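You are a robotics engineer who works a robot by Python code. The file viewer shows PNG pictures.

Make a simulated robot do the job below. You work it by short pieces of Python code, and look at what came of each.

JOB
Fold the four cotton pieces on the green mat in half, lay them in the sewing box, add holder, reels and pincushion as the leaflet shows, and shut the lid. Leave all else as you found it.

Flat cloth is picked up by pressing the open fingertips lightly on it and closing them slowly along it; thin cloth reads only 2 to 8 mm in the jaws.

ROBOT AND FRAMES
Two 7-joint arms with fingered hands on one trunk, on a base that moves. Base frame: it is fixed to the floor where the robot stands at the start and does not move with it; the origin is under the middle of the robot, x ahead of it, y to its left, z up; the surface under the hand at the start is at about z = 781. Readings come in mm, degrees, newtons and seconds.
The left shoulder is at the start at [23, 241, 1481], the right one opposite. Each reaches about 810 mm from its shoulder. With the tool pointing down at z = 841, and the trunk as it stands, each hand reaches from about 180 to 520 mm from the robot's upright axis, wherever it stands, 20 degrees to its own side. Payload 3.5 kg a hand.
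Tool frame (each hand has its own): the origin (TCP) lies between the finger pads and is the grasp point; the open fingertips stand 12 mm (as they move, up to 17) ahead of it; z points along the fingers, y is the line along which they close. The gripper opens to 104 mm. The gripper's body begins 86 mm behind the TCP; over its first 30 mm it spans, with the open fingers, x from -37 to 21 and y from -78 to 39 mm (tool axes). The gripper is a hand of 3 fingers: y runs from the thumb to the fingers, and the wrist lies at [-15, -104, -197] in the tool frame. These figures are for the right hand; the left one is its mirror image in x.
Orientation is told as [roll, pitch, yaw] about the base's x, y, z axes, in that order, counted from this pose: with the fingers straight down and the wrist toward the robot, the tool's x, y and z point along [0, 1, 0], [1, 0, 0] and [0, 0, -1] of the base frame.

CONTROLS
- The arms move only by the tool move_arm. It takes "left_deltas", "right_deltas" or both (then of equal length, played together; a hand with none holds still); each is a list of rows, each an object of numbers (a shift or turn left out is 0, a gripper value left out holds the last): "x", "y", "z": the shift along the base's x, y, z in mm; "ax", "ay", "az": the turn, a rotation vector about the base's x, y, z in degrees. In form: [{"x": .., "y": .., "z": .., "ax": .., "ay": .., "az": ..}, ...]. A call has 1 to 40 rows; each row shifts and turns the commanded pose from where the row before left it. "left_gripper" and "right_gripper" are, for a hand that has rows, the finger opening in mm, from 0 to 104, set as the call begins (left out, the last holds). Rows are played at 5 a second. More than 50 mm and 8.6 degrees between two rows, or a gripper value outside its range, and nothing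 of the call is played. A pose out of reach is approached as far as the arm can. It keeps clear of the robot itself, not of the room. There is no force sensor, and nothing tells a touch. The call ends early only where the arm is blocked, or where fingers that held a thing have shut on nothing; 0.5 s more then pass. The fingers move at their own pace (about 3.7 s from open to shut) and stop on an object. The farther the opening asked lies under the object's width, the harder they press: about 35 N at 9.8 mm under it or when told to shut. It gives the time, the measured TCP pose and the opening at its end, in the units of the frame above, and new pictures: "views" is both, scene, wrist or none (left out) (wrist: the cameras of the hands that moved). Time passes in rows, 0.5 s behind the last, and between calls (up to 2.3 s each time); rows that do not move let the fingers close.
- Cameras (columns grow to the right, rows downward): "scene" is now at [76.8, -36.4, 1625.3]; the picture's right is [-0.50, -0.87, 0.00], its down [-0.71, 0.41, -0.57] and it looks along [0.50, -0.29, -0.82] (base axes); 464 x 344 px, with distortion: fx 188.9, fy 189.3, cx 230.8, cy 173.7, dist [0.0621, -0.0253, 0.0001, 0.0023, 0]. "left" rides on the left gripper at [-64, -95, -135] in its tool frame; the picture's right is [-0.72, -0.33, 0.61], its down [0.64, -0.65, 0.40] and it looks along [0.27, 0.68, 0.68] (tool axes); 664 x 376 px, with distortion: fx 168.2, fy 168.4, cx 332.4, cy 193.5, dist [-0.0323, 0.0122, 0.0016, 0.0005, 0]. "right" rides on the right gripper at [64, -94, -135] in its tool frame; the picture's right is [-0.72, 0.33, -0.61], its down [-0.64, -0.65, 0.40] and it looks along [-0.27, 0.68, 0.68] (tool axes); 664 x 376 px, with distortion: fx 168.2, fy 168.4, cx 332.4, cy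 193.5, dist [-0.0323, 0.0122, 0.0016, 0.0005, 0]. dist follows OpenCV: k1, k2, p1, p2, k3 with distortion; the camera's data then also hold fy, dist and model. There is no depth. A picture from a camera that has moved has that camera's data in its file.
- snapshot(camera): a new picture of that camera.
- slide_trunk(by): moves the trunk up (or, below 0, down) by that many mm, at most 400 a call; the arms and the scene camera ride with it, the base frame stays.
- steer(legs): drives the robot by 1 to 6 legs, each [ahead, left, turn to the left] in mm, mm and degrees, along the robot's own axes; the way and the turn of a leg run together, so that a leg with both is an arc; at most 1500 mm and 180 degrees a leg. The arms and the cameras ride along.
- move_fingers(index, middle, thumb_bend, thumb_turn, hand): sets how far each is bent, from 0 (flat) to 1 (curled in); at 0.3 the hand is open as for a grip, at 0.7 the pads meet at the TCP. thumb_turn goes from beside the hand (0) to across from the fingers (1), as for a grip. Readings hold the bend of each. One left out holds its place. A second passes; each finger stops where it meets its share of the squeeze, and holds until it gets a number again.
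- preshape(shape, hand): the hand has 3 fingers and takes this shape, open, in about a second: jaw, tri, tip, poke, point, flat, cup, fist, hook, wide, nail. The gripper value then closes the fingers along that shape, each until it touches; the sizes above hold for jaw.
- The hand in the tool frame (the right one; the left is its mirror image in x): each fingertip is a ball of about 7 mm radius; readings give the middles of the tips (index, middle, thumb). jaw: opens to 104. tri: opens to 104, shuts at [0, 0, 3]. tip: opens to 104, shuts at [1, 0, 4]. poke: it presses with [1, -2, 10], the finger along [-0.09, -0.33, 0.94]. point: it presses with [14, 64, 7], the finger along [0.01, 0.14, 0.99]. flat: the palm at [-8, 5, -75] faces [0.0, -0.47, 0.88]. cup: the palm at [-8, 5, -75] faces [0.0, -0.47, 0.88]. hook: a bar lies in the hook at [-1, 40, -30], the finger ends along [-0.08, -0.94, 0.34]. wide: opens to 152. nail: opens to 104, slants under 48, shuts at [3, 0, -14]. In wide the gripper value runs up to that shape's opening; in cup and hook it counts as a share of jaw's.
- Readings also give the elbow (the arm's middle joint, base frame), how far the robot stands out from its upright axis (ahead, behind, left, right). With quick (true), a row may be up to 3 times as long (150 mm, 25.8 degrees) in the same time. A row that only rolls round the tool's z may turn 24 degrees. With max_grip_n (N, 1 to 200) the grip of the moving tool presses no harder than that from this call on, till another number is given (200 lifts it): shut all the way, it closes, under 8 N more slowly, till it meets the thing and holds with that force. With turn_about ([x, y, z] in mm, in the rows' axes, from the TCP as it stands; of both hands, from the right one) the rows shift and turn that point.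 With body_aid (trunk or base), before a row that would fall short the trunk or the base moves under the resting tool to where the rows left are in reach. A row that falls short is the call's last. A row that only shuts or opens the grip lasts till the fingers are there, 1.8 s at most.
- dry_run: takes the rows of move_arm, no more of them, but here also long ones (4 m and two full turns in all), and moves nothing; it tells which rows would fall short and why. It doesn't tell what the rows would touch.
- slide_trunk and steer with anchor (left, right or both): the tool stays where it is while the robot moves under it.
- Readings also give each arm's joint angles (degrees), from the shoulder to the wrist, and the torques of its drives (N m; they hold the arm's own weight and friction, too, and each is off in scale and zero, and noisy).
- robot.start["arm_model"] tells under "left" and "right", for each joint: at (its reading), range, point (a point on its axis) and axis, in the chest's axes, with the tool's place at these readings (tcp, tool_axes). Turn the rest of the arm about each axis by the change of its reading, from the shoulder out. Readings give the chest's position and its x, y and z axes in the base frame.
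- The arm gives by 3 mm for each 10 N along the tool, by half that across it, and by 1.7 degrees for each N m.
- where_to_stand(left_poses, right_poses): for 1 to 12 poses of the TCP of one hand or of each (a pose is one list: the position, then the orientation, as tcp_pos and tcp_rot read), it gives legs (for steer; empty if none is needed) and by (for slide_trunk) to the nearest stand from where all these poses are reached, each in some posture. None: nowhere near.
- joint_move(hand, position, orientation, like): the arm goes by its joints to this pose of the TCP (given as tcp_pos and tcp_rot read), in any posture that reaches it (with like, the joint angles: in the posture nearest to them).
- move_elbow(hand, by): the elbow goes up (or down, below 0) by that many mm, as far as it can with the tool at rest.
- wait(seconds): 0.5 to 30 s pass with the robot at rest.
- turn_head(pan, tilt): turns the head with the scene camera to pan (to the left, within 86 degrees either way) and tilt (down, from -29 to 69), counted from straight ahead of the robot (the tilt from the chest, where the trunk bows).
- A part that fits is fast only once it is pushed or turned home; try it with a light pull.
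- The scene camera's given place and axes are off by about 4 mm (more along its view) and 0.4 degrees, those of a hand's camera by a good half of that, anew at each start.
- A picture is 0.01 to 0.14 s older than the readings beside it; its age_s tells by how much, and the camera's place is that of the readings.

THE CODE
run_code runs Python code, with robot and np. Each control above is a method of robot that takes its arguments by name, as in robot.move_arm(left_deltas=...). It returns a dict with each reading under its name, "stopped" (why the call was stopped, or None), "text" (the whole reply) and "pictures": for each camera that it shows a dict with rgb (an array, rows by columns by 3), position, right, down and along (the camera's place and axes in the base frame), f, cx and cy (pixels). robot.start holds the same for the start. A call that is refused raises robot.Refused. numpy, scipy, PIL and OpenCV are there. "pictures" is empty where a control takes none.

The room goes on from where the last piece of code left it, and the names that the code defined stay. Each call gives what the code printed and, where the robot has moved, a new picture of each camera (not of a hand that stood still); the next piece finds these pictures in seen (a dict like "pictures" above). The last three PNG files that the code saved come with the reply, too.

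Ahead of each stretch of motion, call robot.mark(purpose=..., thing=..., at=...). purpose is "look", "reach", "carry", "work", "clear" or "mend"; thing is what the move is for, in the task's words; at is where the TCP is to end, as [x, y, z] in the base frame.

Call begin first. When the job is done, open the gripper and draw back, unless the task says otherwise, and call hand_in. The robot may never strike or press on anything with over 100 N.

Request:
begin()

```text
The code runs in /workdir/runs/start0.
time: 0.0
left_tcp_pos: [283.5, -9.2, 1016.4]
left_tcp_rot: [0.0, 0.0, -0.1]
left_width: 103.6
left_shape: jaw
left_bend: [0.3, 0.3, 0.3, 0.97]
left_fingertips: [[-5.7, 58.0, 3.4], [10.6, 59.5, 3.5], [0.0, -59.3, 2.7]]
left_joint angles: [3.0, 7.0, -61.6, 107.9, -26.8, -84.9, 60.6]
left_joint torques: [3.36, -3.9, 0.5, 5.08, -0.48, 0.31, 0.04]
left_elbow: [50.0, 252.0, 1179.0]
right_tcp_pos: [287.9, -291.0, 999.5]
right_tcp_rot: [0.0, 0.0, 0.1]
right_width: 103.6
right_shape: jaw
right_bend: [0.3, 0.3, 0.3, 0.97]
right_fingertips: [[6.1, 57.9, 2.2], [-11.5, 59.0, 3.6], [-0.3, -58.8, 2.3]]
right_joint angles: [-28.5, 32.8, -7.6, 121.8, 7.1, -52.2, 28.7]
right_joint torques: [0.61, 3.93, 2.93, 4.74, -0.15, 0.54, 0.04]
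right_elbow: [-76.0, -401.0, 1243.0]
trunk travel left (down, up): [-575.0, 179.0]
robot x, y, heading: [-0.2, 0.8, 0.1]
stands out: [360.0, 240.0, 320.0, 470.0]
chest position: [3.0, 0.0, 1480.9]
chest axes: [[1.0, 0.0, -0.0082], [0.0, 1.0, 0.0], [0.0082, 0.0, 1.0]]
head pan, tilt: [-30.0, 55.1]
at 0 s; pictures: scene, right, left
```

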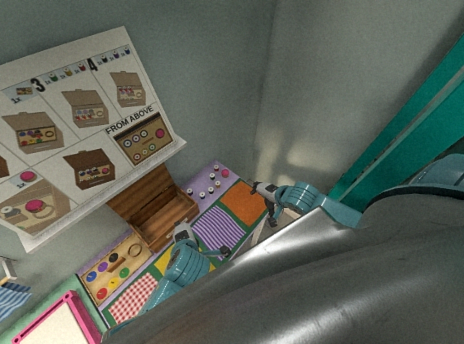

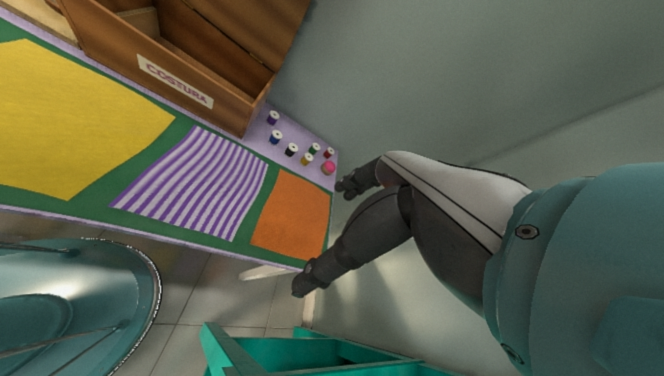

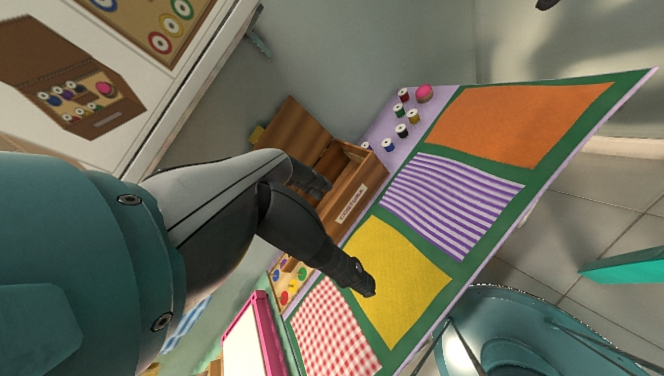

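```python
import numpy as np, cv2
from PIL import Image
print(robot.start.keys())
for k,v in robot.start['pictures'].items():
    print(k,{a:(b if a!='rgb' else b.shape) for a,b in v.items()})
def save(p,name,scale=3,crop=None):
    im=p['rgb'] if isinstance(p,dict) else p
    if crop is not None:
        x0,y0,x1,y1=crop; im=im[y0:y1,x0:x1]
    im=cv2.resize(np.ascontiguousarray(im),None,fx=scale,fy=scale,interpolation=cv2.INTER_CUBIC)
    Image.fromarray(im).save(name)
P0=robot.start['pictures']
save(P0['scene'],'s.png',3)
save(P0['scene'],'s2.png',6,(0,20,200,260))
print(robot.start['arm_model'])
```

```text
dict_keys(['stopped', 'text', 'time', 'left_tcp_pos', 'left_tcp_rot', 'left_width', 'left_shape', 'left_bend', 'left_fingertips', 'left_joint angles', 'left_joint torques', 'left_elbow', 'right_tcp_pos', 'right_tcp_rot', 'right_width', 'right_shape', 'right_bend', 'right_fingertips', 'right_joint angles', 'right_joint torques', 'right_elbow', 'trunk travel left (down, up)', 'robot x, y, heading', 'stands out', 'chest position', 'chest axes', 'head pan, tilt', 'pictures', 'arm_model'])
scene {'position': array([  76.8,  -36.4, 1625.3]), 'right': array([-0.4999, -0.8661,  0.    ]), 'down': array([-0.7101,  0.4099, -0.5725]), 'along': array([ 0.4958, -0.2862, -0.8199]), 'f': 188.9, 'cx': 230.8, 'cy': 173.7, 'fy': 189.3, 'dist': array([ 0.0621, -0.0253,  0.0001,  0.0023,  0.    ]), 'model': 'radial', 'age_s': 0.017, 'rgb': (344, 464, 3)}
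right {'position': array([ 193.5, -225.8, 1135.3]), 'right': array([ 0.3281, -0.7182,  0.6137]), 'down': array([-0.6509, -0.6427, -0.404 ]), 'along': array([ 0.6846, -0.2669, -0.6783]), 'f': 168.2, 'cx': 332.4, 'cy': 193.5, 'fy': 168.4, 'dist': array([-0.0323,  0.0122,  0.0016,  0.0005,  0.    ]), 'model': 'radial', 'age_s': 0.047, 'rgb': (376, 664, 3)}
left {'position': array([ 188.8,  -72.7, 1151.9]), 'right': array([-0.3255, -0.7195, -0.6135]), 'down': array([-0.6527,  0.6405, -0.4048]), 'along': array([ 0.6842,  0.2686, -0.6781]), 'f': 168.2, 'cx': 332.4, 'cy': 193.5, 'fy': 168.4, 'dist': array([-0.0323,  0.0122,  0.0016,  0.0005,  0.    ]), 'model': 'radial', 'age_s': 0.028, 'rgb': (376, 664, 3)}
{'left': {'at': [3.02, 6.98, -61.58, 107.91, -26.83, -84.89, 60.58], 'range': [[-66.0, 170.0], [-23.0, 147.0], [-147.0, 147.0], [2.0, 144.0], [-164.0, 164.0], [-115.0, 115.0], [-172.0, 172.0]], 'point': [[20.0, 173.5, 0.0], [20.0, 240.5, 0.0], [24.7, 251.5, -89.7], [49.6, 252.1, -301.3], [94.6, 170.4, -308.9], [178.2, 6.0, -265.9], [211.7, 6.0, -309.5]], 'axis': [[0.0, -1.0, 0.0], [0.9986, 0.0, 0.0527], [-0.0523, -0.1215, 0.9912], [-0.8752, -0.4725, -0.1041], [-0.4416, 0.868, -0.2272], [-0.6917, -0.4906, -0.53], [-0.6086, 0.0008, 0.7935]], 'slides': [False, False, False, False, False, False, False], 'tcp': [284.3, -9.2, -462.2], 'tool_axes': [[0.0011, 1.0, -0.0002], [1.0, -0.0011, 0.0085], [0.0085, -0.0002, -1.0]]}, 'right': {'at': [-28.46, 32.76, -7.64, 121.83, 7.13, -52.2, 28.67], 'range': [[-66.0, 170.0], [-23.0, 147.0], [-147.0, 147.0], [2.0, 144.0], [-164.0, 164.0], [-115.0, 115.0], [-172.0, 172.0]], 'point': [[20.0, -173.5, 0.0], [20.0, -240.5, 0.0], [-16.3, -289.5, -66.9], [-76.8, -400.5, -238.4], [8.3, -378.1, -270.3], [182.9, -306.2, -282.7], [216.4, -306.1, -326.3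]], 'axis': [[0.0, -1.0, 0.0], [-0.8791, 0.0, 0.4766], [-0.4008, -0.5411, -0.7393], [0.3724, -0.8335, 0.4082], [0.9226, 0.3803, -0.0652], [0.382, -0.8768, 0.292], [0.608, 0.0005, -0.794]], 'slides': [False, False, False, False, False, False, False], 'tcp': [288.9, -291.0, -479.1], 'tool_axes': [[-0.0012, 1.0, -0.0003], [1.0, 0.0013, 0.0077], [0.0077, -0.0003, -1.0]]}}
at 0 s; pictures: s.png, s2.png
```

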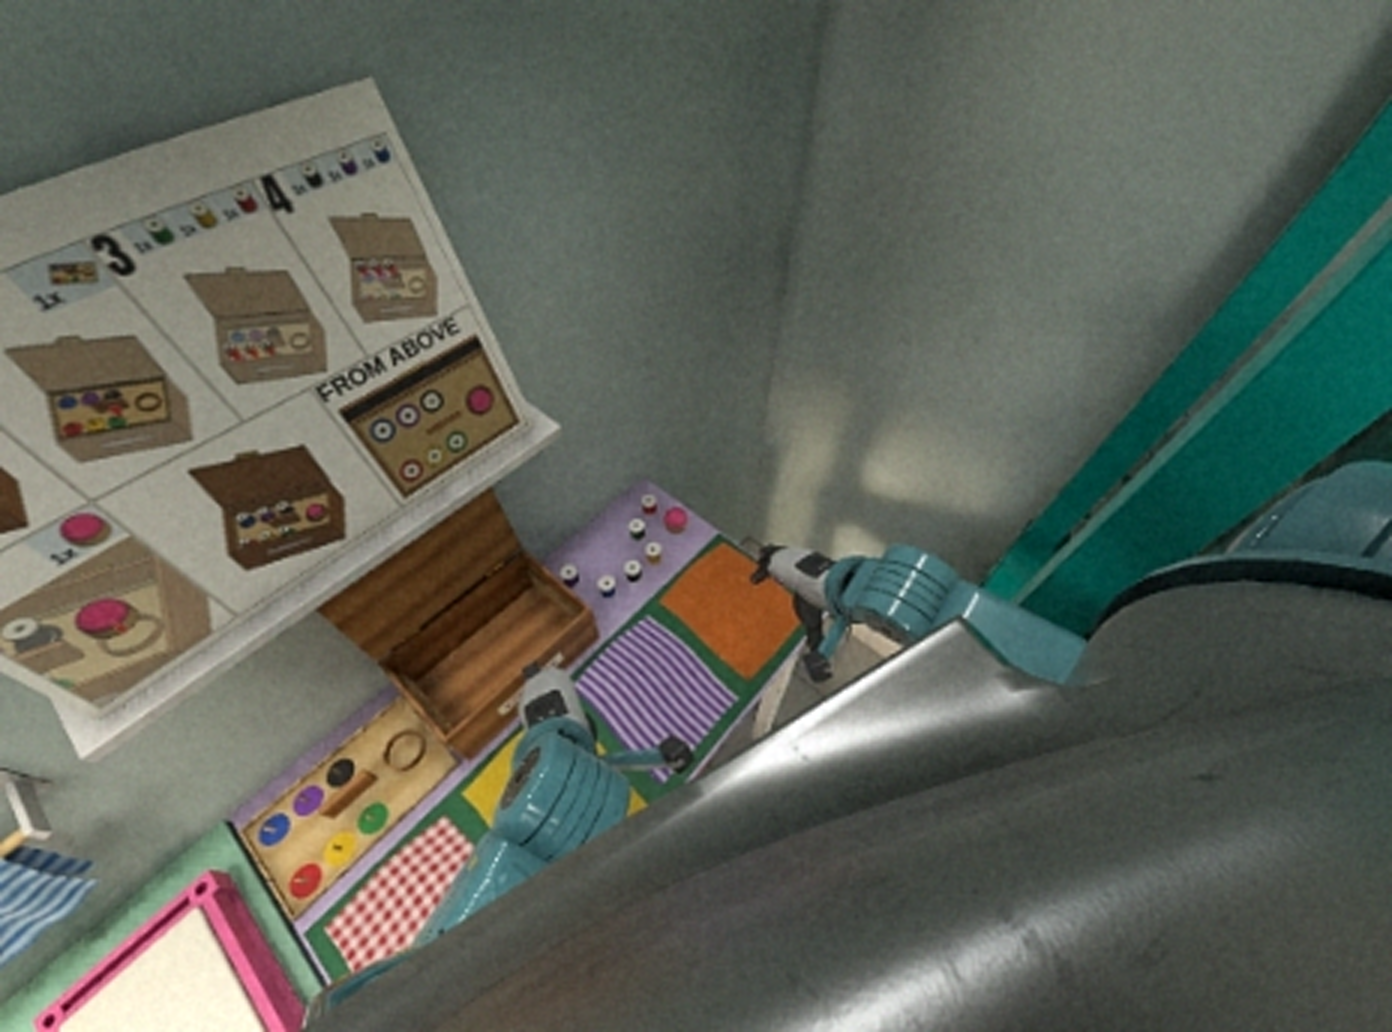

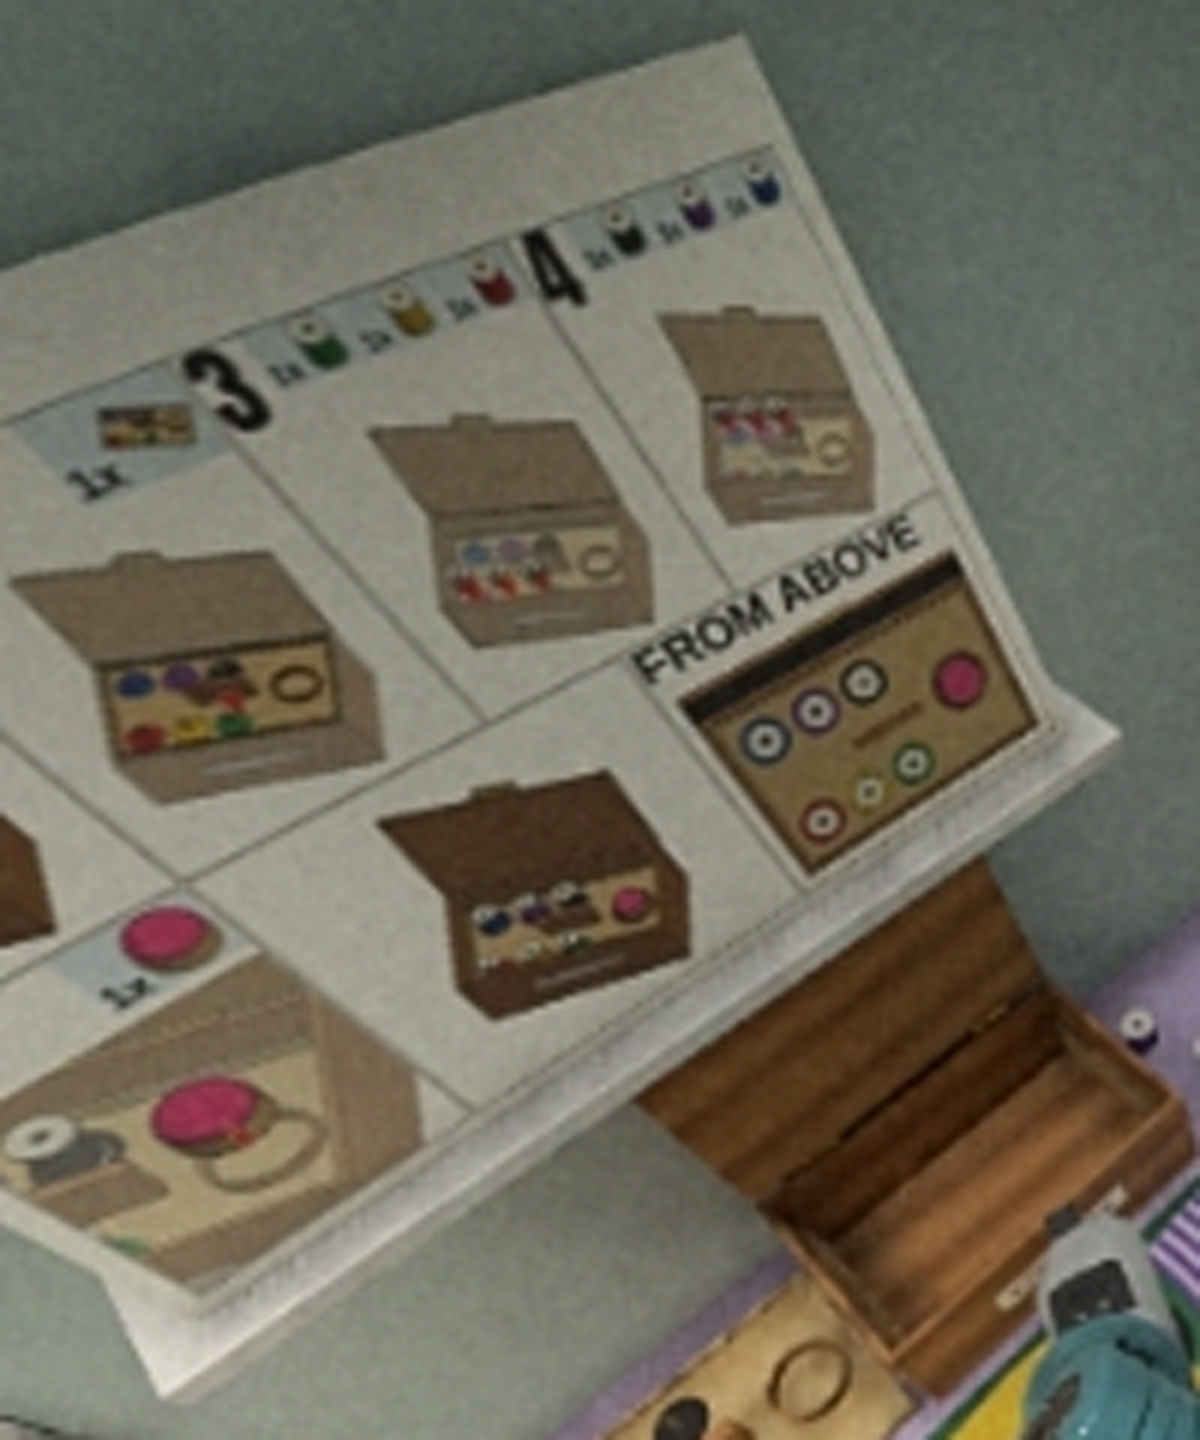

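```python
robot.mark(purpose="look", thing="leaflet", at=[283.5,-9.2,1016.4])
r=robot.turn_head(pan=5,tilt=42)
print(r['text'])
S1=r['pictures']['scene']
save(S1,'s.png',3)
```

```text
time: 1.4
left_tcp_pos: [283.5, -9.2, 1016.4]
left_tcp_rot: [0.0, 0.0, -0.1]
left_width: 103.6
left_shape: jaw
left_bend: [0.3, 0.3, 0.3, 0.97]
left_fingertips: [[-5.7, 58.0, 3.4], [10.6, 59.5, 3.5], [0.0, -59.3, 2.7]]
left_joint angles: [3.0, 7.0, -61.6, 107.9, -26.8, -84.9, 60.6]
left_joint torques: [3.4, -3.89, 0.39, 5.08, -0.49, 0.31, 0.04]
left_elbow: [50.0, 252.0, 1179.0]
right_tcp_pos: [287.9, -291.0, 999.5]
right_tcp_rot: [0.0, 0.0, 0.1]
right_width: 103.6
right_shape: jaw
right_bend: [0.3, 0.3, 0.3, 0.97]
right_fingertips: [[6.1, 57.9, 2.2], [-11.5, 59.0, 3.6], [-0.3, -58.8, 2.3]]
right_joint angles: [-28.5, 32.8, -7.6, 121.8, 7.1, -52.2, 28.7]
right_joint torques: [0.56, 4.01, 2.96, 4.69, -0.15, 0.52, 0.07]
right_elbow: [-76.0, -401.0, 1243.0]
trunk travel left (down, up): [-575.0, 179.0]
robot x, y, heading: [-0.2, 0.8, 0.1]
stands out: [360.0, 240.0, 320.0, 470.0]
chest position: [3.0, 0.0, 1480.9]
chest axes: [[1.0, 0.0, -0.0082], [0.0, 1.0, 0.0], [0.0082, 0.0, 1.0]]
head pan, tilt: [5.1, 42.1]
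at 1 s; pictures: scene, s.png
```

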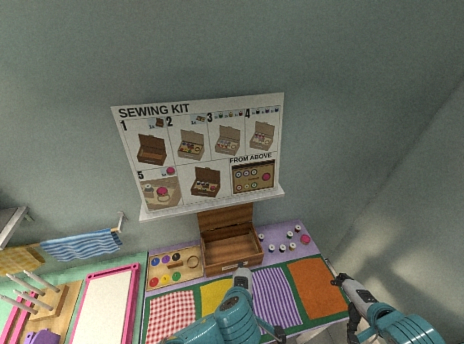

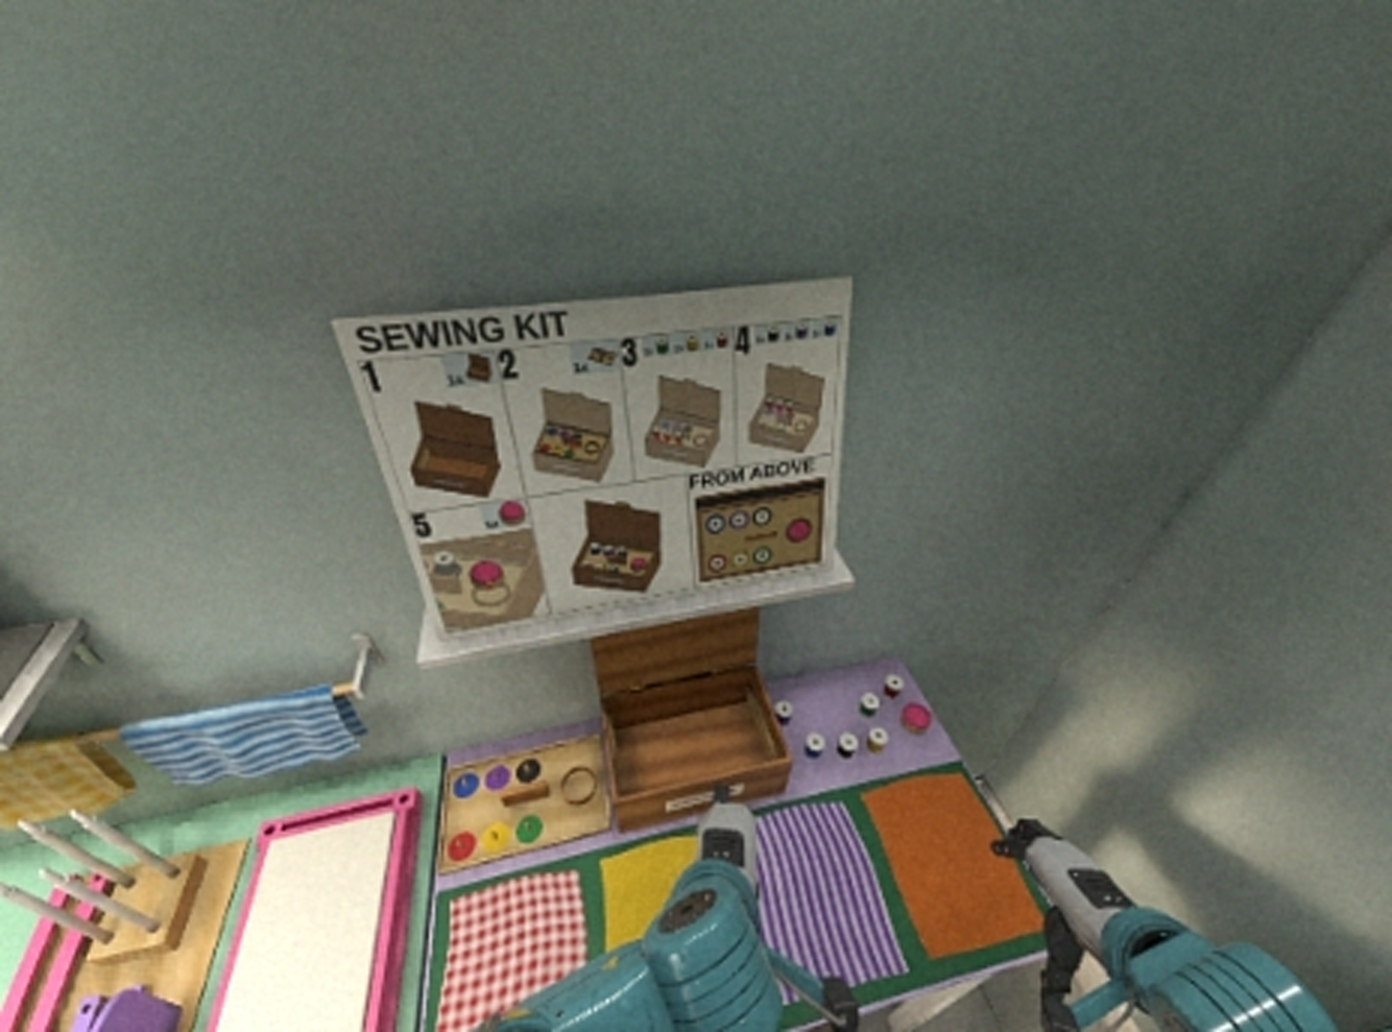

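```python
def K(p): return np.array([[p['f'],0,p['cx']],[0,p.get('fy',p['f']),p['cy']],[0,0,1.]])
def Rm(p): return np.array([p['right'],p['down'],p['along']])
def proj(p,X):
    X=np.atleast_2d(np.array(X,float))
    c=(X-p['position'])@Rm(p).T
    x=c[:,0]/c[:,2]; y=c[:,1]/c[:,2]
    k1,k2,p1,p2,k3=p['dist']
    r2=x*x+y*y
    d=1+k1*r2+k2*r2**2+k3*r2**3
    xd=x*d+2*p1*x*y+p2*(r2+2*x*x); yd=y*d+p1*(r2+2*y*y)+2*p2*x*y
    uv=np.stack([p['f']*xd+p['cx'],p['fy']*yd+p['cy']],1)
    bad=(c[:,2]<=1)|(r2>(2.6 if p['f']>180 else 6.0))
    uv[bad]=-1e4
    return uv
def ray(p,u,v):
    pts=cv2.undistortPointsIter(np.array([[[u,v]]],float),K(p),np.array(p['dist'],float),None,None,(cv2.TERM_CRITERIA_COUNT|cv2.TERM_CRITERIA_EPS,100,1e-9))[0,0]
    d=Rm(p).T@np.array([pts[0],pts[1],1.]); return d/np.linalg.norm(d)
def onz(p,u,v,z):
    d=ray(p,u,v); t=(z-p['position'][2])/d[2]; return p['position']+t*d
def tri(obs):
    A=np.zeros((3,3));b=np.zeros(3)
    for p,u,v in obs:
        d=ray(p,u,v); M=np.eye(3)-np.outer(d,d); A+=M; b+=M@p['position']
    X=np.linalg.solve(A,b)
    return X,[np.round(proj(p,X)[0]-[u,v],1) for p,u,v in obs]
def ortho(p,z,xr,yr,s=1.5,grid=50,name=None,pts=None):
    # up = +x, left = +y
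    H=int((xr[1]-xr[0])*s);W=int((yr[1]-yr[0])*s)
    xs=xr[1]-(np.arange(H)+.5)/s; ys=yr[1]-(np.arange(W)+.5)/s
    Xg,Yg=np.meshgrid(xs,ys,indexing='ij')
    uv=proj(p,np.stack([Xg.ravel(),Yg.ravel(),np.full(Xg.size,z)],1)).astype(np.float32)
    im=cv2.remap(np.ascontiguousarray(p['rgb']),uv[:,0].reshape(H,W),uv[:,1].reshape(H,W),cv2.INTER_CUBIC)
    im=np.ascontiguousarray(im)
    if grid:
        ov=im.copy()
        for x in range(int(np.ceil(xr[0]/grid))*grid,int(xr[1])+1,grid):
            r_=int((xr[1]-x)*s); cv2.line(ov,(0,r_),(W,r_),(255,255,255),1)
        for y in range(int(np.ceil(yr[0]/grid))*grid,int(yr[1])+1,grid):
            c_=int((yr[1]-y)*s); cv2.line(ov,(c_,0),(c_,H),(255,255,255),1)
        im=cv2.addWeighted(ov,.3,im,.7,0)
        for x in range(int(np.ceil(xr[0]/grid))*grid,int(xr[1])+1,grid):
            r_=int((xr[1]-x)*s); cv2.putText(im,str(x),(2,r_-2),0,.4,(0,255,255),1)
        for y in range(int(np.ceil(yr[0]/grid))*grid,int(yr[1])+1,grid):
            c_=int((yr[1]-y)*s); cv2.putText(im,str(y),(c_+2,12),0,.4,(0,255,255),1)
    if pts is not None:
        for q in pts:
            cv2.drawMarker(im,(int((yr[1]-q[1])*s),int((xr[1]-q[0])*s)),(255,0,0),cv2.MARKER_CROSS,10,1)
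    if name: Image.fromarray(im).save(name)
    return im
ortho(S1,781,(150,700),(-500,400),1.5,name='o1.png')
ortho(P0['left'],781,(150,700),(-500,400),1.5,name='o2.png')
ortho(P0['right'],781,(150,700),(-500,400),1.5,name='o3.png')
```

```text
at 1 s; pictures: o1.png, o2.png, o3.png
```

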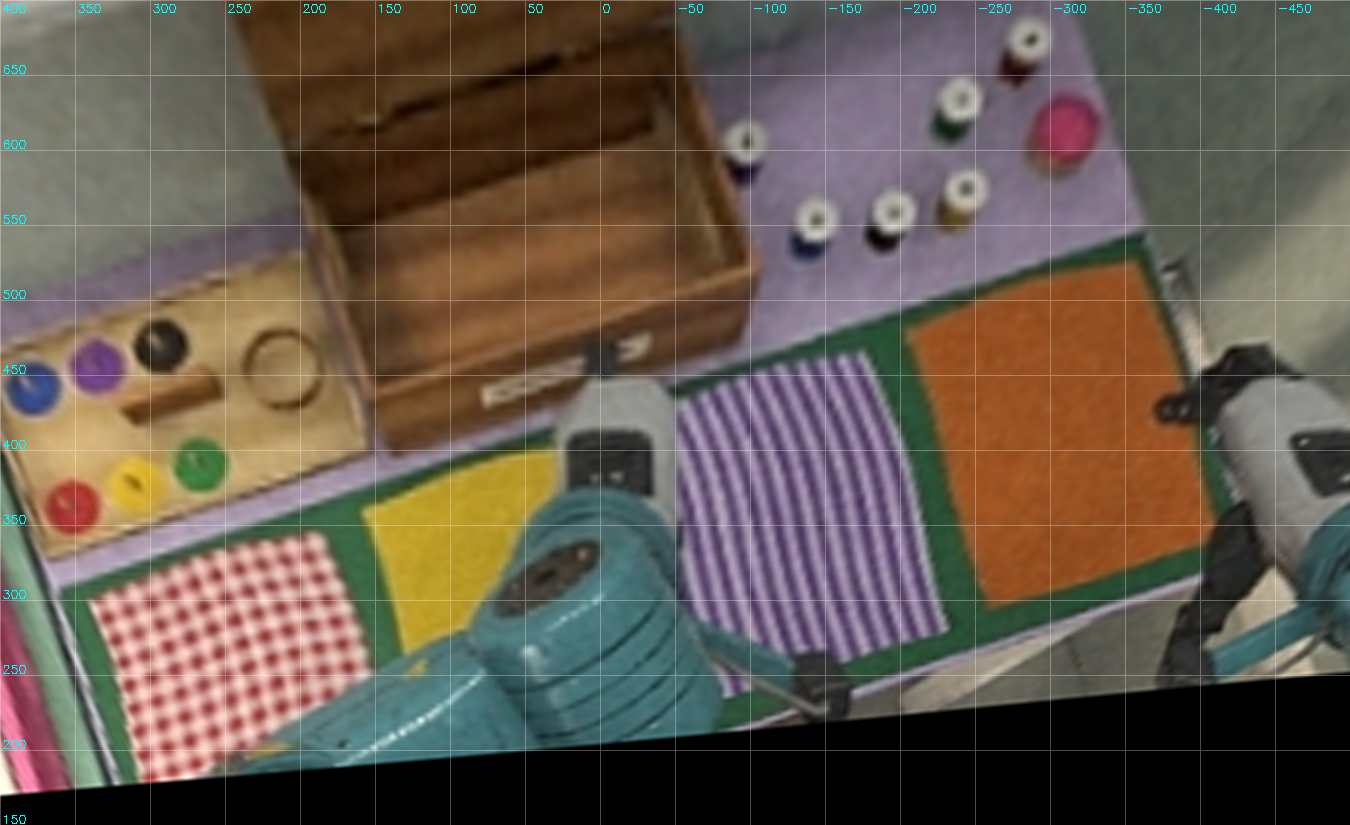

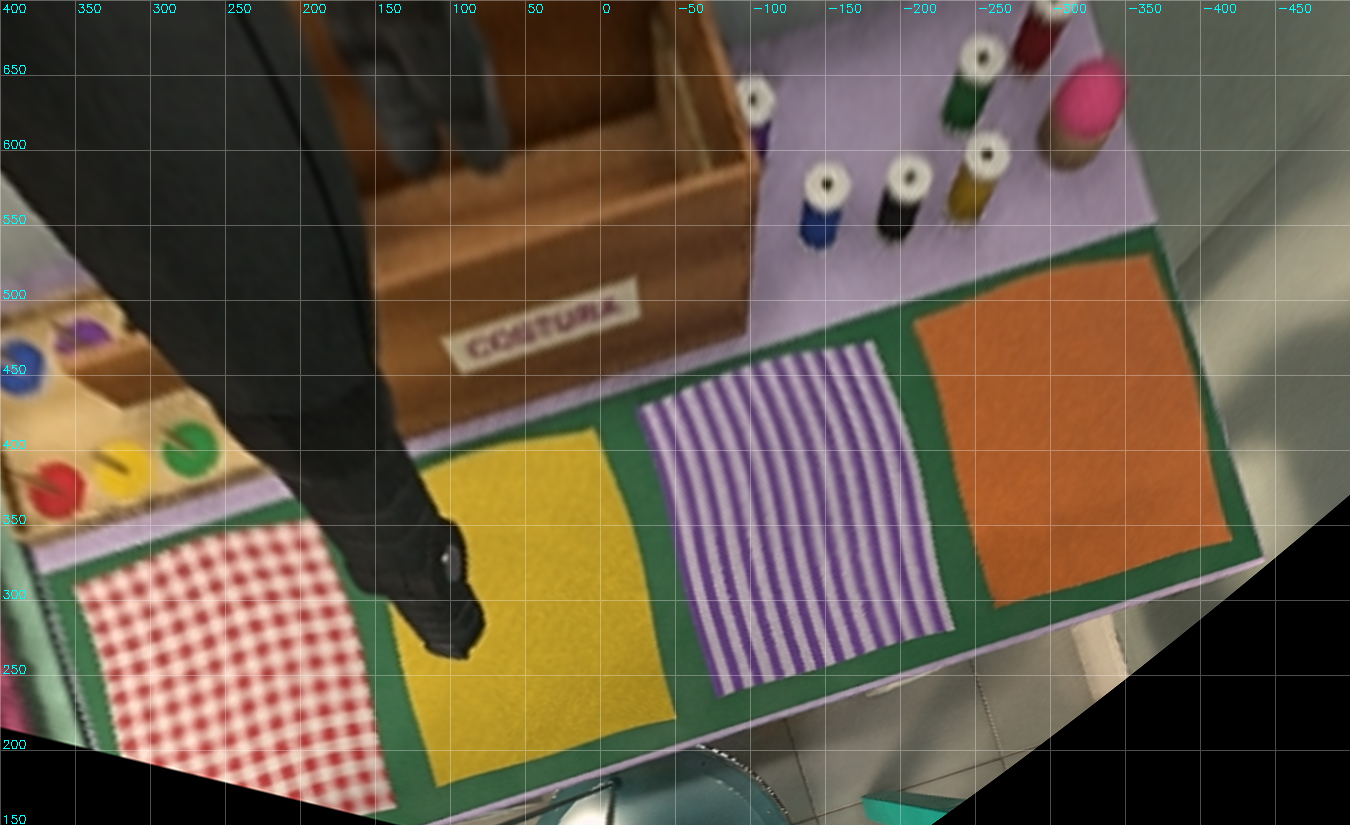

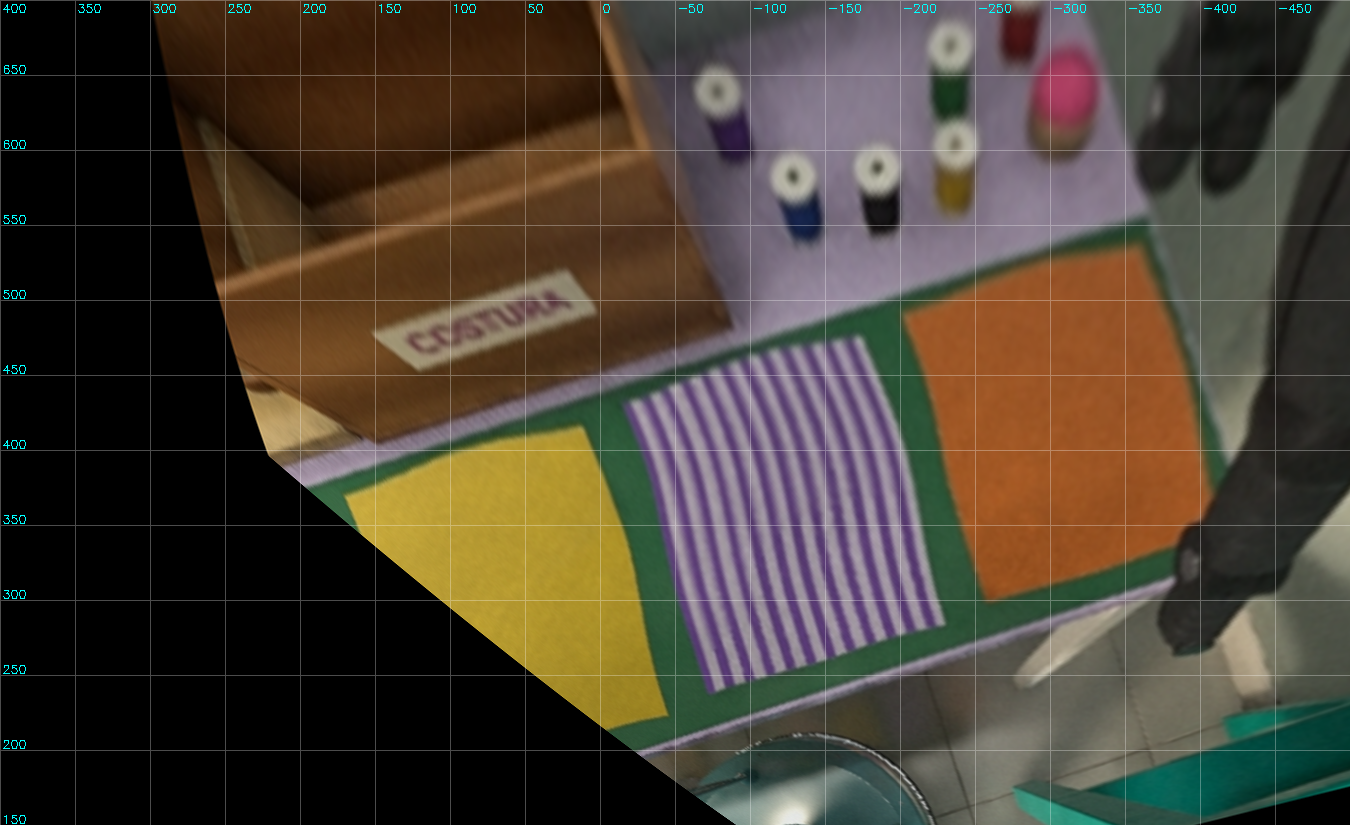

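```python
def zoom(p,crop,scale,name=None,step=10,pts=None):
    x0,y0,x1,y1=crop
    im=p['rgb'][y0:y1,x0:x1]
    im=cv2.resize(np.ascontiguousarray(im),None,fx=scale,fy=scale,interpolation=cv2.INTER_CUBIC)
    for u in range(int(np.ceil(x0/step))*step,x1,step):
        c=int((u-x0+.5)*scale); cv2.line(im,(c,0),(c,6),(0,255,255),1); 
        if (u//step)%2==0: cv2.putText(im,str(u),(c-10,18),0,.38,(0,255,255),1)
    for v in range(int(np.ceil(y0/step))*step,y1,step):
        c=int((v-y0+.5)*scale); cv2.line(im,(0,c),(6,c),(0,255,255),1); 
        if (v//step)%2==0: cv2.putText(im,str(v),(8,c+4),0,.38,(0,255,255),1)
    if pts is not None:
        for q in proj(p,pts):
            cv2.drawMarker(im,(int((q[0]-x0+.5)*scale),int((q[1]-y0+.5)*scale)),(255,0,0),cv2.MARKER_CROSS,9,1)
    if name: Image.fromarray(im).save(name)
    return im
def unz(crop,scale,x,y): return (crop[0]+x/scale-.5, crop[1]+y/scale-.5)
zoom(S1,(130,180,340,344),6,'a.png')
zoom(P0['left'],(230,0,664,376),3,'b.png')
zoom(P0['right'],(0,0,400,300),3,'c.png')
```

```text
at 1 s; pictures: a.png, b.png, c.png
```

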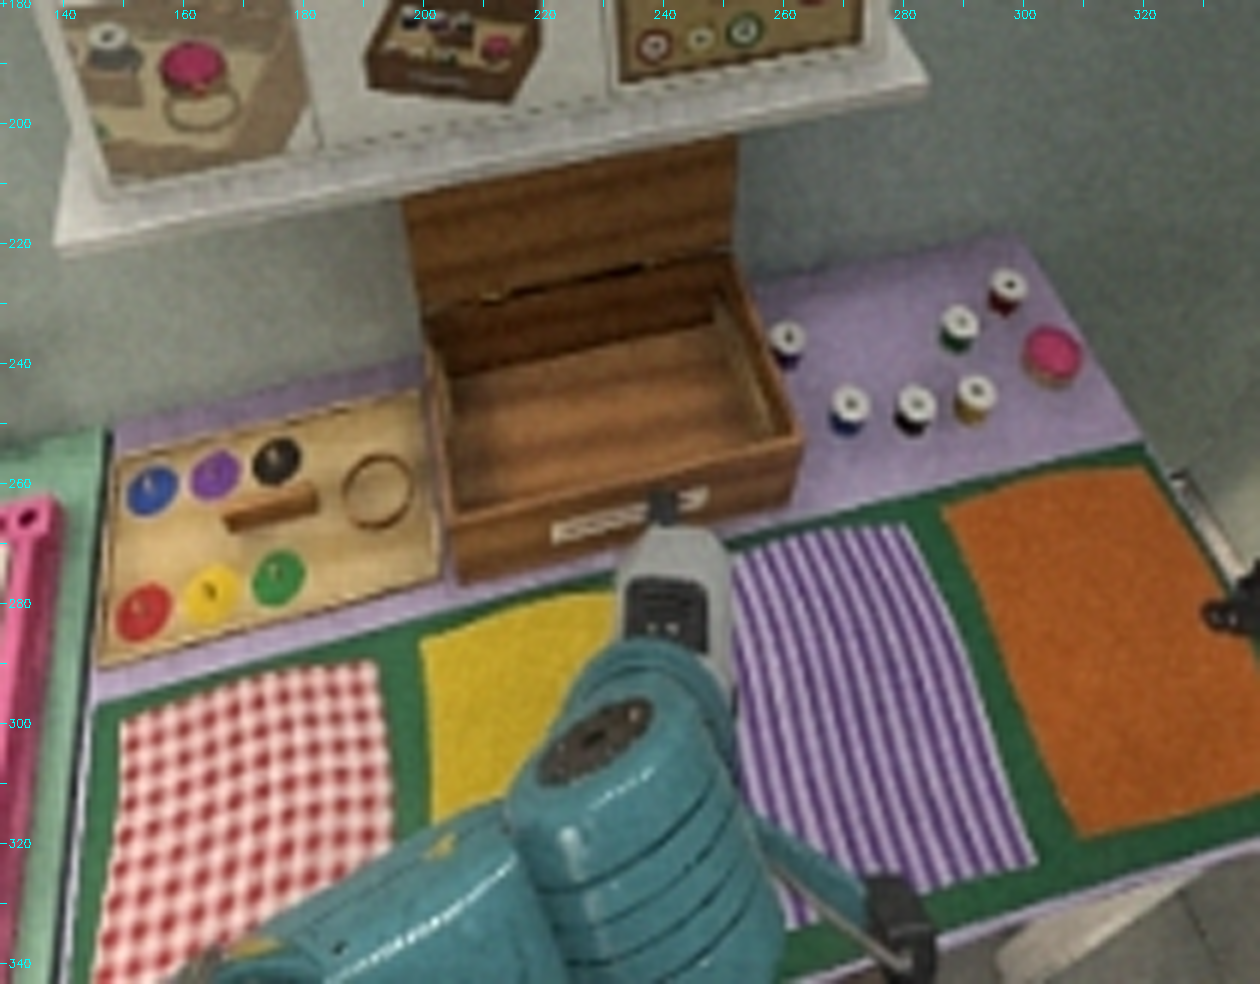

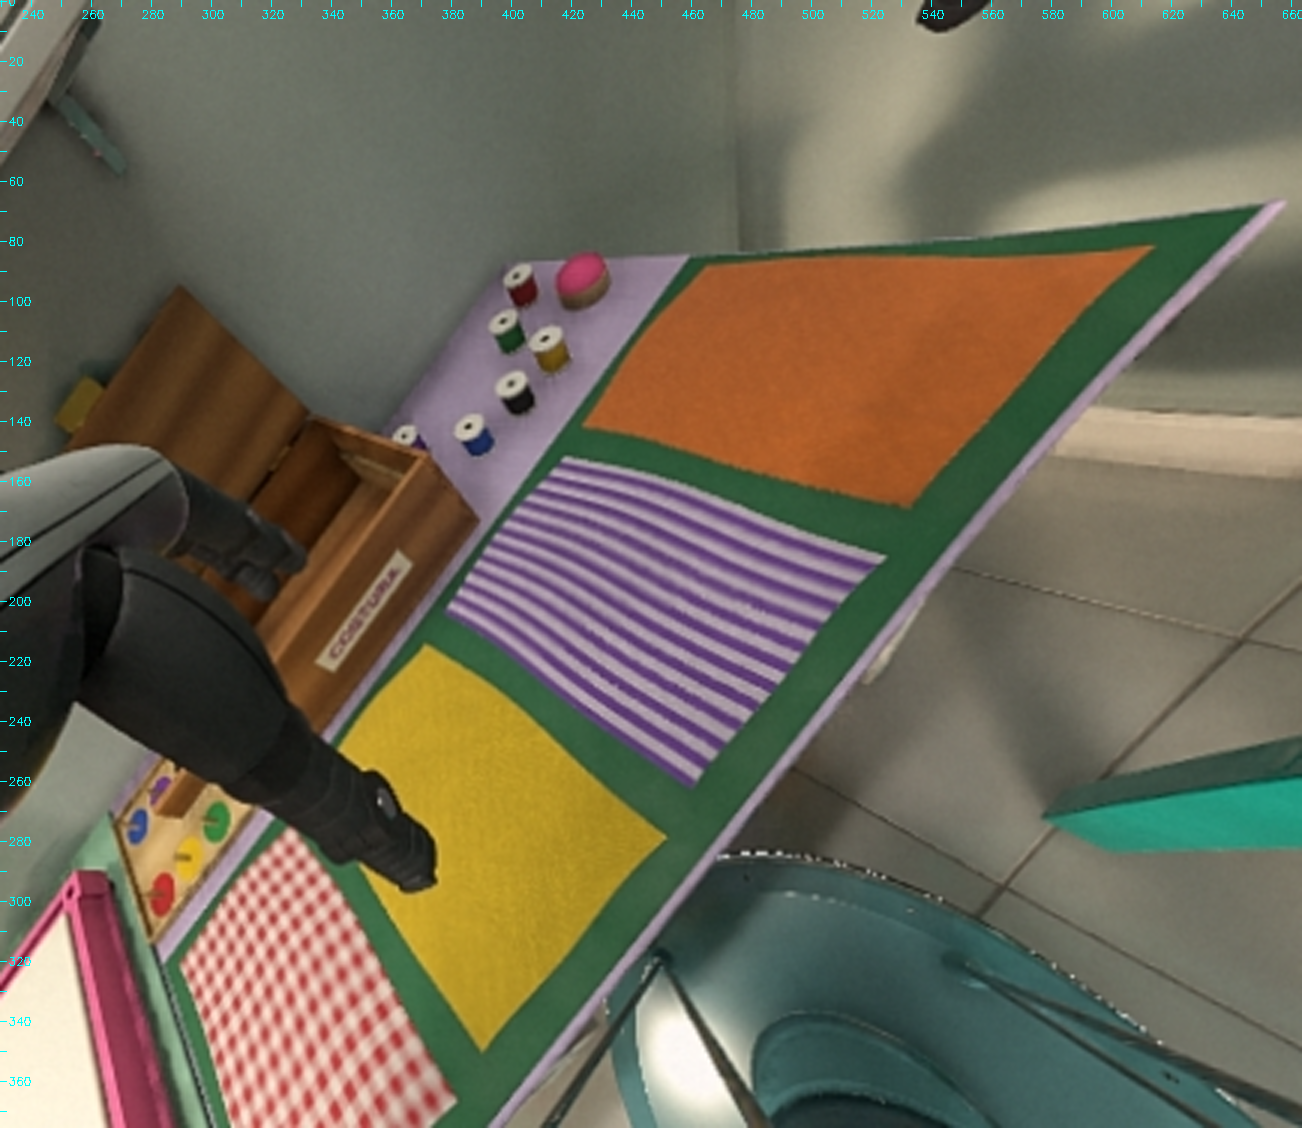

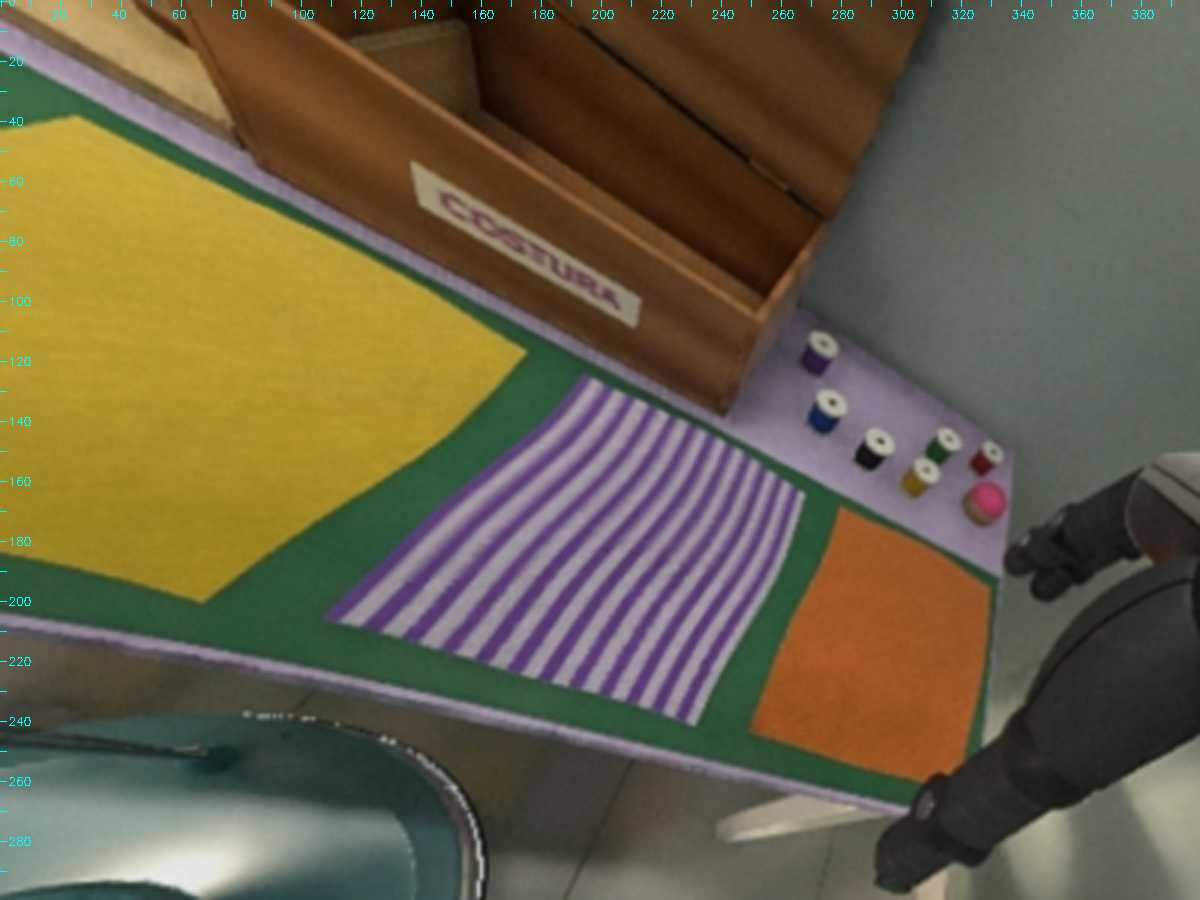

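```python
L0=P0['left'];R0=P0['right'];S0=P0['scene']
a=lambda x,y:(S1,)+unz((130,180),6,x,y)
b=lambda x,y:(L0,)+unz((230,0),3,x,y)
c=lambda x,y:(R0,)+unz((0,0),3,x,y)
s0=lambda x,y:(S0,)+unz((0,0),3,x,y)
s1=lambda x,y:(S1,)+unz((0,0),3,x,y)
T={
'str_FL':[b(447,608),c(587,376)],
'str_FR':[a(905,524),b(565,456),c(805,493)],
'str_NR':[a(1038,863),b(887,557),c(696,726)],
'str_NL':[b(695,788),c(326,619)],
'or_FL':[a(942,511),b(582,427),c(841,507)],
'or_FR':[a(1146,468),b(706,266),c(991,589)],
'or_NL':[a(1080,838),b(910,508),c(751,731)],
'ye_FR':[b(425,644),c(528,351)],
'ye_NR':[b(667,837),c(203,602)],
'ye_FL':[a(421,641),c(78,115)],
'ch_FL':[a(122,720),b(180,962)],
'box_botFR':[a(790,503),b(479,518),c(726,416)],
'box_topFR':[a(803,437),b(428,452),c(757,316)],
'box_topBR':[a(735,254),b(313,415),c(826,220)],
'box_botFL':[a(459,585),c(258,166)],
'blue':[a(850,403),b(471,427),c(831,403)],
'black':[a(917,404),b(512,383),c(878,441)],
'yellow':[a(977,390),b(547,336),c(926,470)],
'green':[a(959,321),b(505,320),c(947,439)],
'red':[a(1009,284),b(518,273),c(991,453)],
'purple':[a(788,338),b(405,435),c(823,343)],
}
TH=np.radians(16.8)
def uvw(X): 
    X=np.array(X,float); return np.array([X[0]*np.cos(TH)+X[1]*np.sin(TH),-X[0]*np.sin(TH)+X[1]*np.cos(TH),X[2]])
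def xyz(U): 
    U=np.array(U,float); return np.array([U[0]*np.cos(TH)-U[1]*np.sin(TH),U[0]*np.sin(TH)+U[1]*np.cos(TH),U[2]])
for k,o in T.items():
    X,e=tri(o); print(k,X.round(1),uvw(X).round(1),e)
save(L0,'b.png',4,(0,0,330,200))
```

```text
str_FL [414.7 -31.  803.8] [ 388.  -149.5  803.8] [array([-0.1, -0.2]), array([-0.2,  0.1])]
str_FR [ 459.3 -175.   799.6] [ 389.1 -300.3  799.6] [array([ 0.6, -0.2]), array([-0.6,  0.2]), array([-0.9,  0.2])]
str_NR [ 278.  -229.8  794.7] [ 199.7 -300.3  794.7] [array([ 0.3, -0.4]), array([-1.3, -0.3]), array([-1.4,  1. ])]
str_NL [234.  -79.8 795.9] [ 201.  -144.   795.9] [array([-0.9, -1. ]), array([-1.6,  0.9])]
or_FL [ 471.3 -201.6  799.5] [ 392.9 -329.2  799.5] [array([ 0.4, -0.3]), array([-0.3, -0.3]), array([-1.3,  0.3])]
or_FR [ 516.8 -353.   798.4] [ 392.7 -487.3  798.4] [array([ 0.2, -0. ]), array([-0.4, -0.5]), array([-0.7,  0.2])]
or_NL [ 291.9 -256.4  795.7] [ 205.4 -329.8  795.7] [array([ 0.3, -0.3]), array([-1.5, -0.5]), array([-1.4,  1. ])]
ye_FR [406.    1.4 796.5] [ 389.1 -116.   796.5] [array([-0.2, -0.3]), array([-0.4,  0.2])]
ye_NR [221.2 -51.8 793.9] [ 196.8 -113.5  793.9] [array([-0.6, -0.7]), array([-1.5,  0.6])]
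ye_FL [359.3 155.2 794.4] [388.8  44.7 794.4] [array([ 0.3, -1. ]), array([-5.4, -0.4])]
ch_FL [301.9 335.5 793.2] [386.  233.9 793.2] [array([ 0.6, -1.4]), array([0.4, 2. ])]
box_botFR [466.7 -94.9 799.2] [ 419.3 -225.7  799.2] [array([ 0.7, -0.4]), array([-0.6,  0.4]), array([-1.1,  0.3])]
box_topFR [464.9 -93.4 897.7] [ 418.  -223.7  897.7] [array([0.7, 0.2]), array([-1.6,  0.7]), array([-0.1,  0.6])]
box_topBR [601.4 -47.8 900.6] [ 561.9 -219.6  900.6] [array([ 0.6, -0.2]), array([-0.7,  0.4]), array([-0.7,  0.3])]
box_botFL [394.6 136.6 792.8] [417.2  16.7 792.8] [array([ 0.3, -0.7]), array([-2.8, -0. ])]
blue [ 530.9 -140.1  824.2] [ 467.7 -287.5  824.2] [array([0.9, 0.1]), array([-1.4,  0.6]), array([-0.5,  0.4])]
black [ 532.9 -188.1  827.8] [ 455.8 -334.1  827.8] [array([0.7, 0.1]), array([-1. ,  0.7]), array([-0.3,  0. ])]
yellow [ 547.8 -234.4  827.8] [ 456.6 -382.8  827.8] [array([0.9, 0.3]), array([-1.4,  0.7]), array([-0.3,  0. ])]
green [ 605.  -230.7  826.2] [ 512.5 -395.7  826.2] [array([1. , 0.3]), array([-1.6,  0.9]), array([-0.2,  0.1])]
red [ 642.  -274.4  826.6] [ 535.3 -448.2  826.6] [array([0.8, 0.3]), array([-1.2,  1.1]), array([ 0.2, -0.1])]
purple [578.9 -96.1 827. ] [ 526.4 -259.3  827. ] [array([ 1. , -0.2]), array([-1. ,  0.9]), array([-0.5,  0.2])]
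at 1 s; pictures: b.png
```

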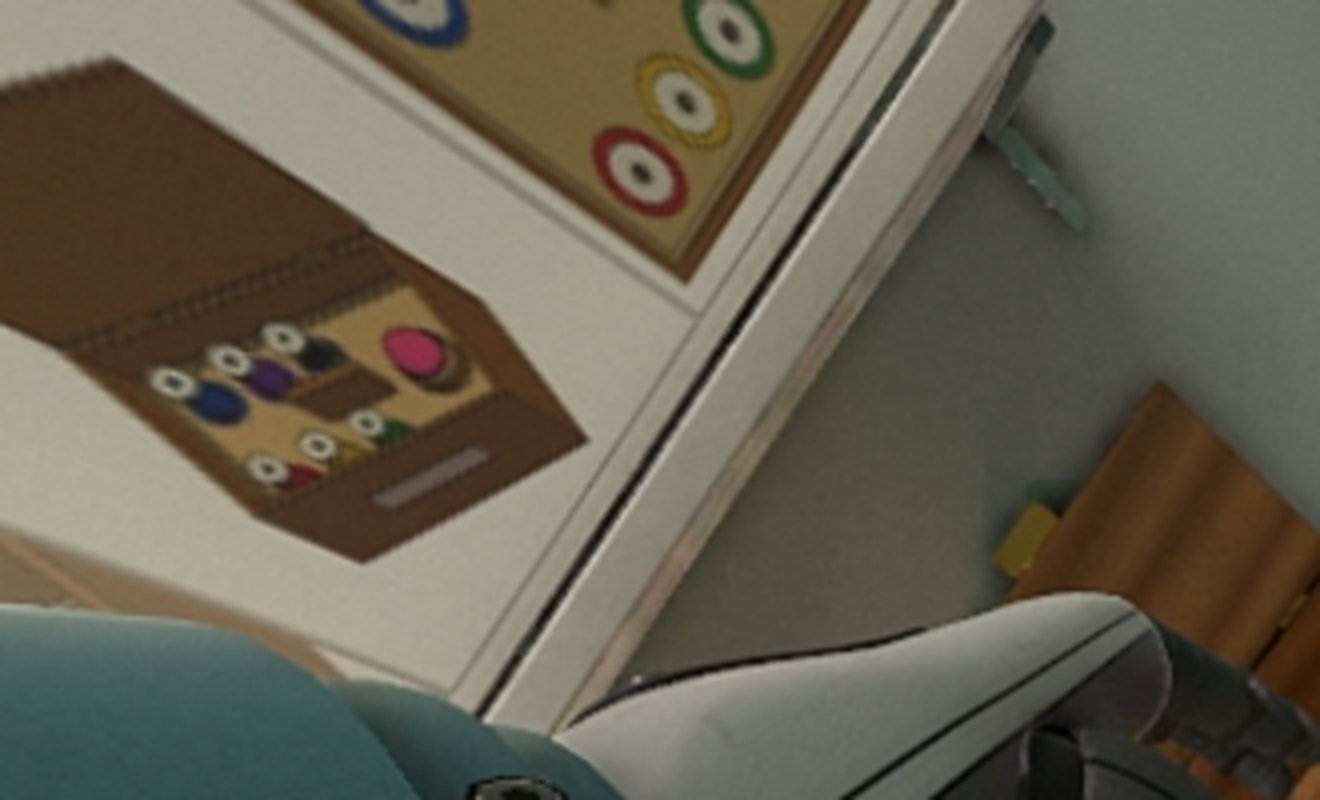

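```python
X,e=tri([b(1045,818),(R0,205,323)]);print('teal corner',X.round(),uvw(X).round(),e)
X,e=tri([a(55,245),s0(83,760)]);print('shelf L',X.round(),uvw(X).round(),e)
# shelf right front corner seen in the scene camera and in the left camera (edge)
d=ray(*a(928,82)); 
for z in (1100,1150,1200,1250,1300):
    X=onz(*a(928,82),z); XL=onz(*a(55,245),z); print(z,uvw(X).round(),uvw(XL).round(),proj(L0,X).round())
for z in (1000,1020,1040,1060):
    X=onz(*b(181,286),z); print('lid corner',uvw(X).round(),proj(R0,X).round(),proj(S1,X).round())
r=robot.where_to_stand(left_poses=[list(xyz([220,155,795]))+[0,0,17],list(xyz([380,155,795]))+[0,0,17],list(xyz([520,-104,800]))+[0,0,17],list(xyz([490,140,810]))+[0,0,17]],
   right_poses=[list(xyz([220,-408,795]))+[0,0,17],list(xyz([380,-408,795]))+[0,0,17],list(xyz([540,-450,810]))+[0,0,17],list(xyz([530,-20,860]))+[0,0,17]])
print(r['text'] if isinstance(r,dict) and 'text' in r else r)
save(R0,'a.png',2); save(L0,'b.png',2)
```

```text
teal corner [ 129. -392.   -6.] [  10. -413.   -6.] [array([-1.5, -1. ]), array([-0.7,  0.9])]
shelf L [ 392.  301. 1173.] [ 463.  175. 1173.] [array([-0.3,  0.3]), array([ 0.1, -0.5])]
1100 [ 535. -321. 1100.] [ 521.  205. 1100.] [[307.  27.]]
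1150 [ 494. -293. 1150.] [ 482.  184. 1150.] [[283.  -2.]]
1200 [ 454. -266. 1200.] [ 443.  163. 1200.] [[239. -57.]]
1250 [ 413. -238. 1250.] [ 403.  142. 1250.] [[ 106. -249.]]
1300 [ 373. -211. 1300.] [ 364.  122. 1300.] [[-10000. -10000.]]
lid corner [ 772. -268. 1000.] [[327.  27.]] [[251. 174.]]
lid corner [ 691. -249. 1020.] [[321.  18.]] [[253. 182.]]
lid corner [ 611. -230. 1040.] [[313.   6.]] [[254. 193.]]
lid corner [ 530. -211. 1060.] [[301. -12.]] [[256. 205.]]
legs: [[75.0, -75.0, 0.0], [0.0, 0.0, 15.0]]
by: -200.0
at 1 s; pictures: scene, a.png, b.png
```

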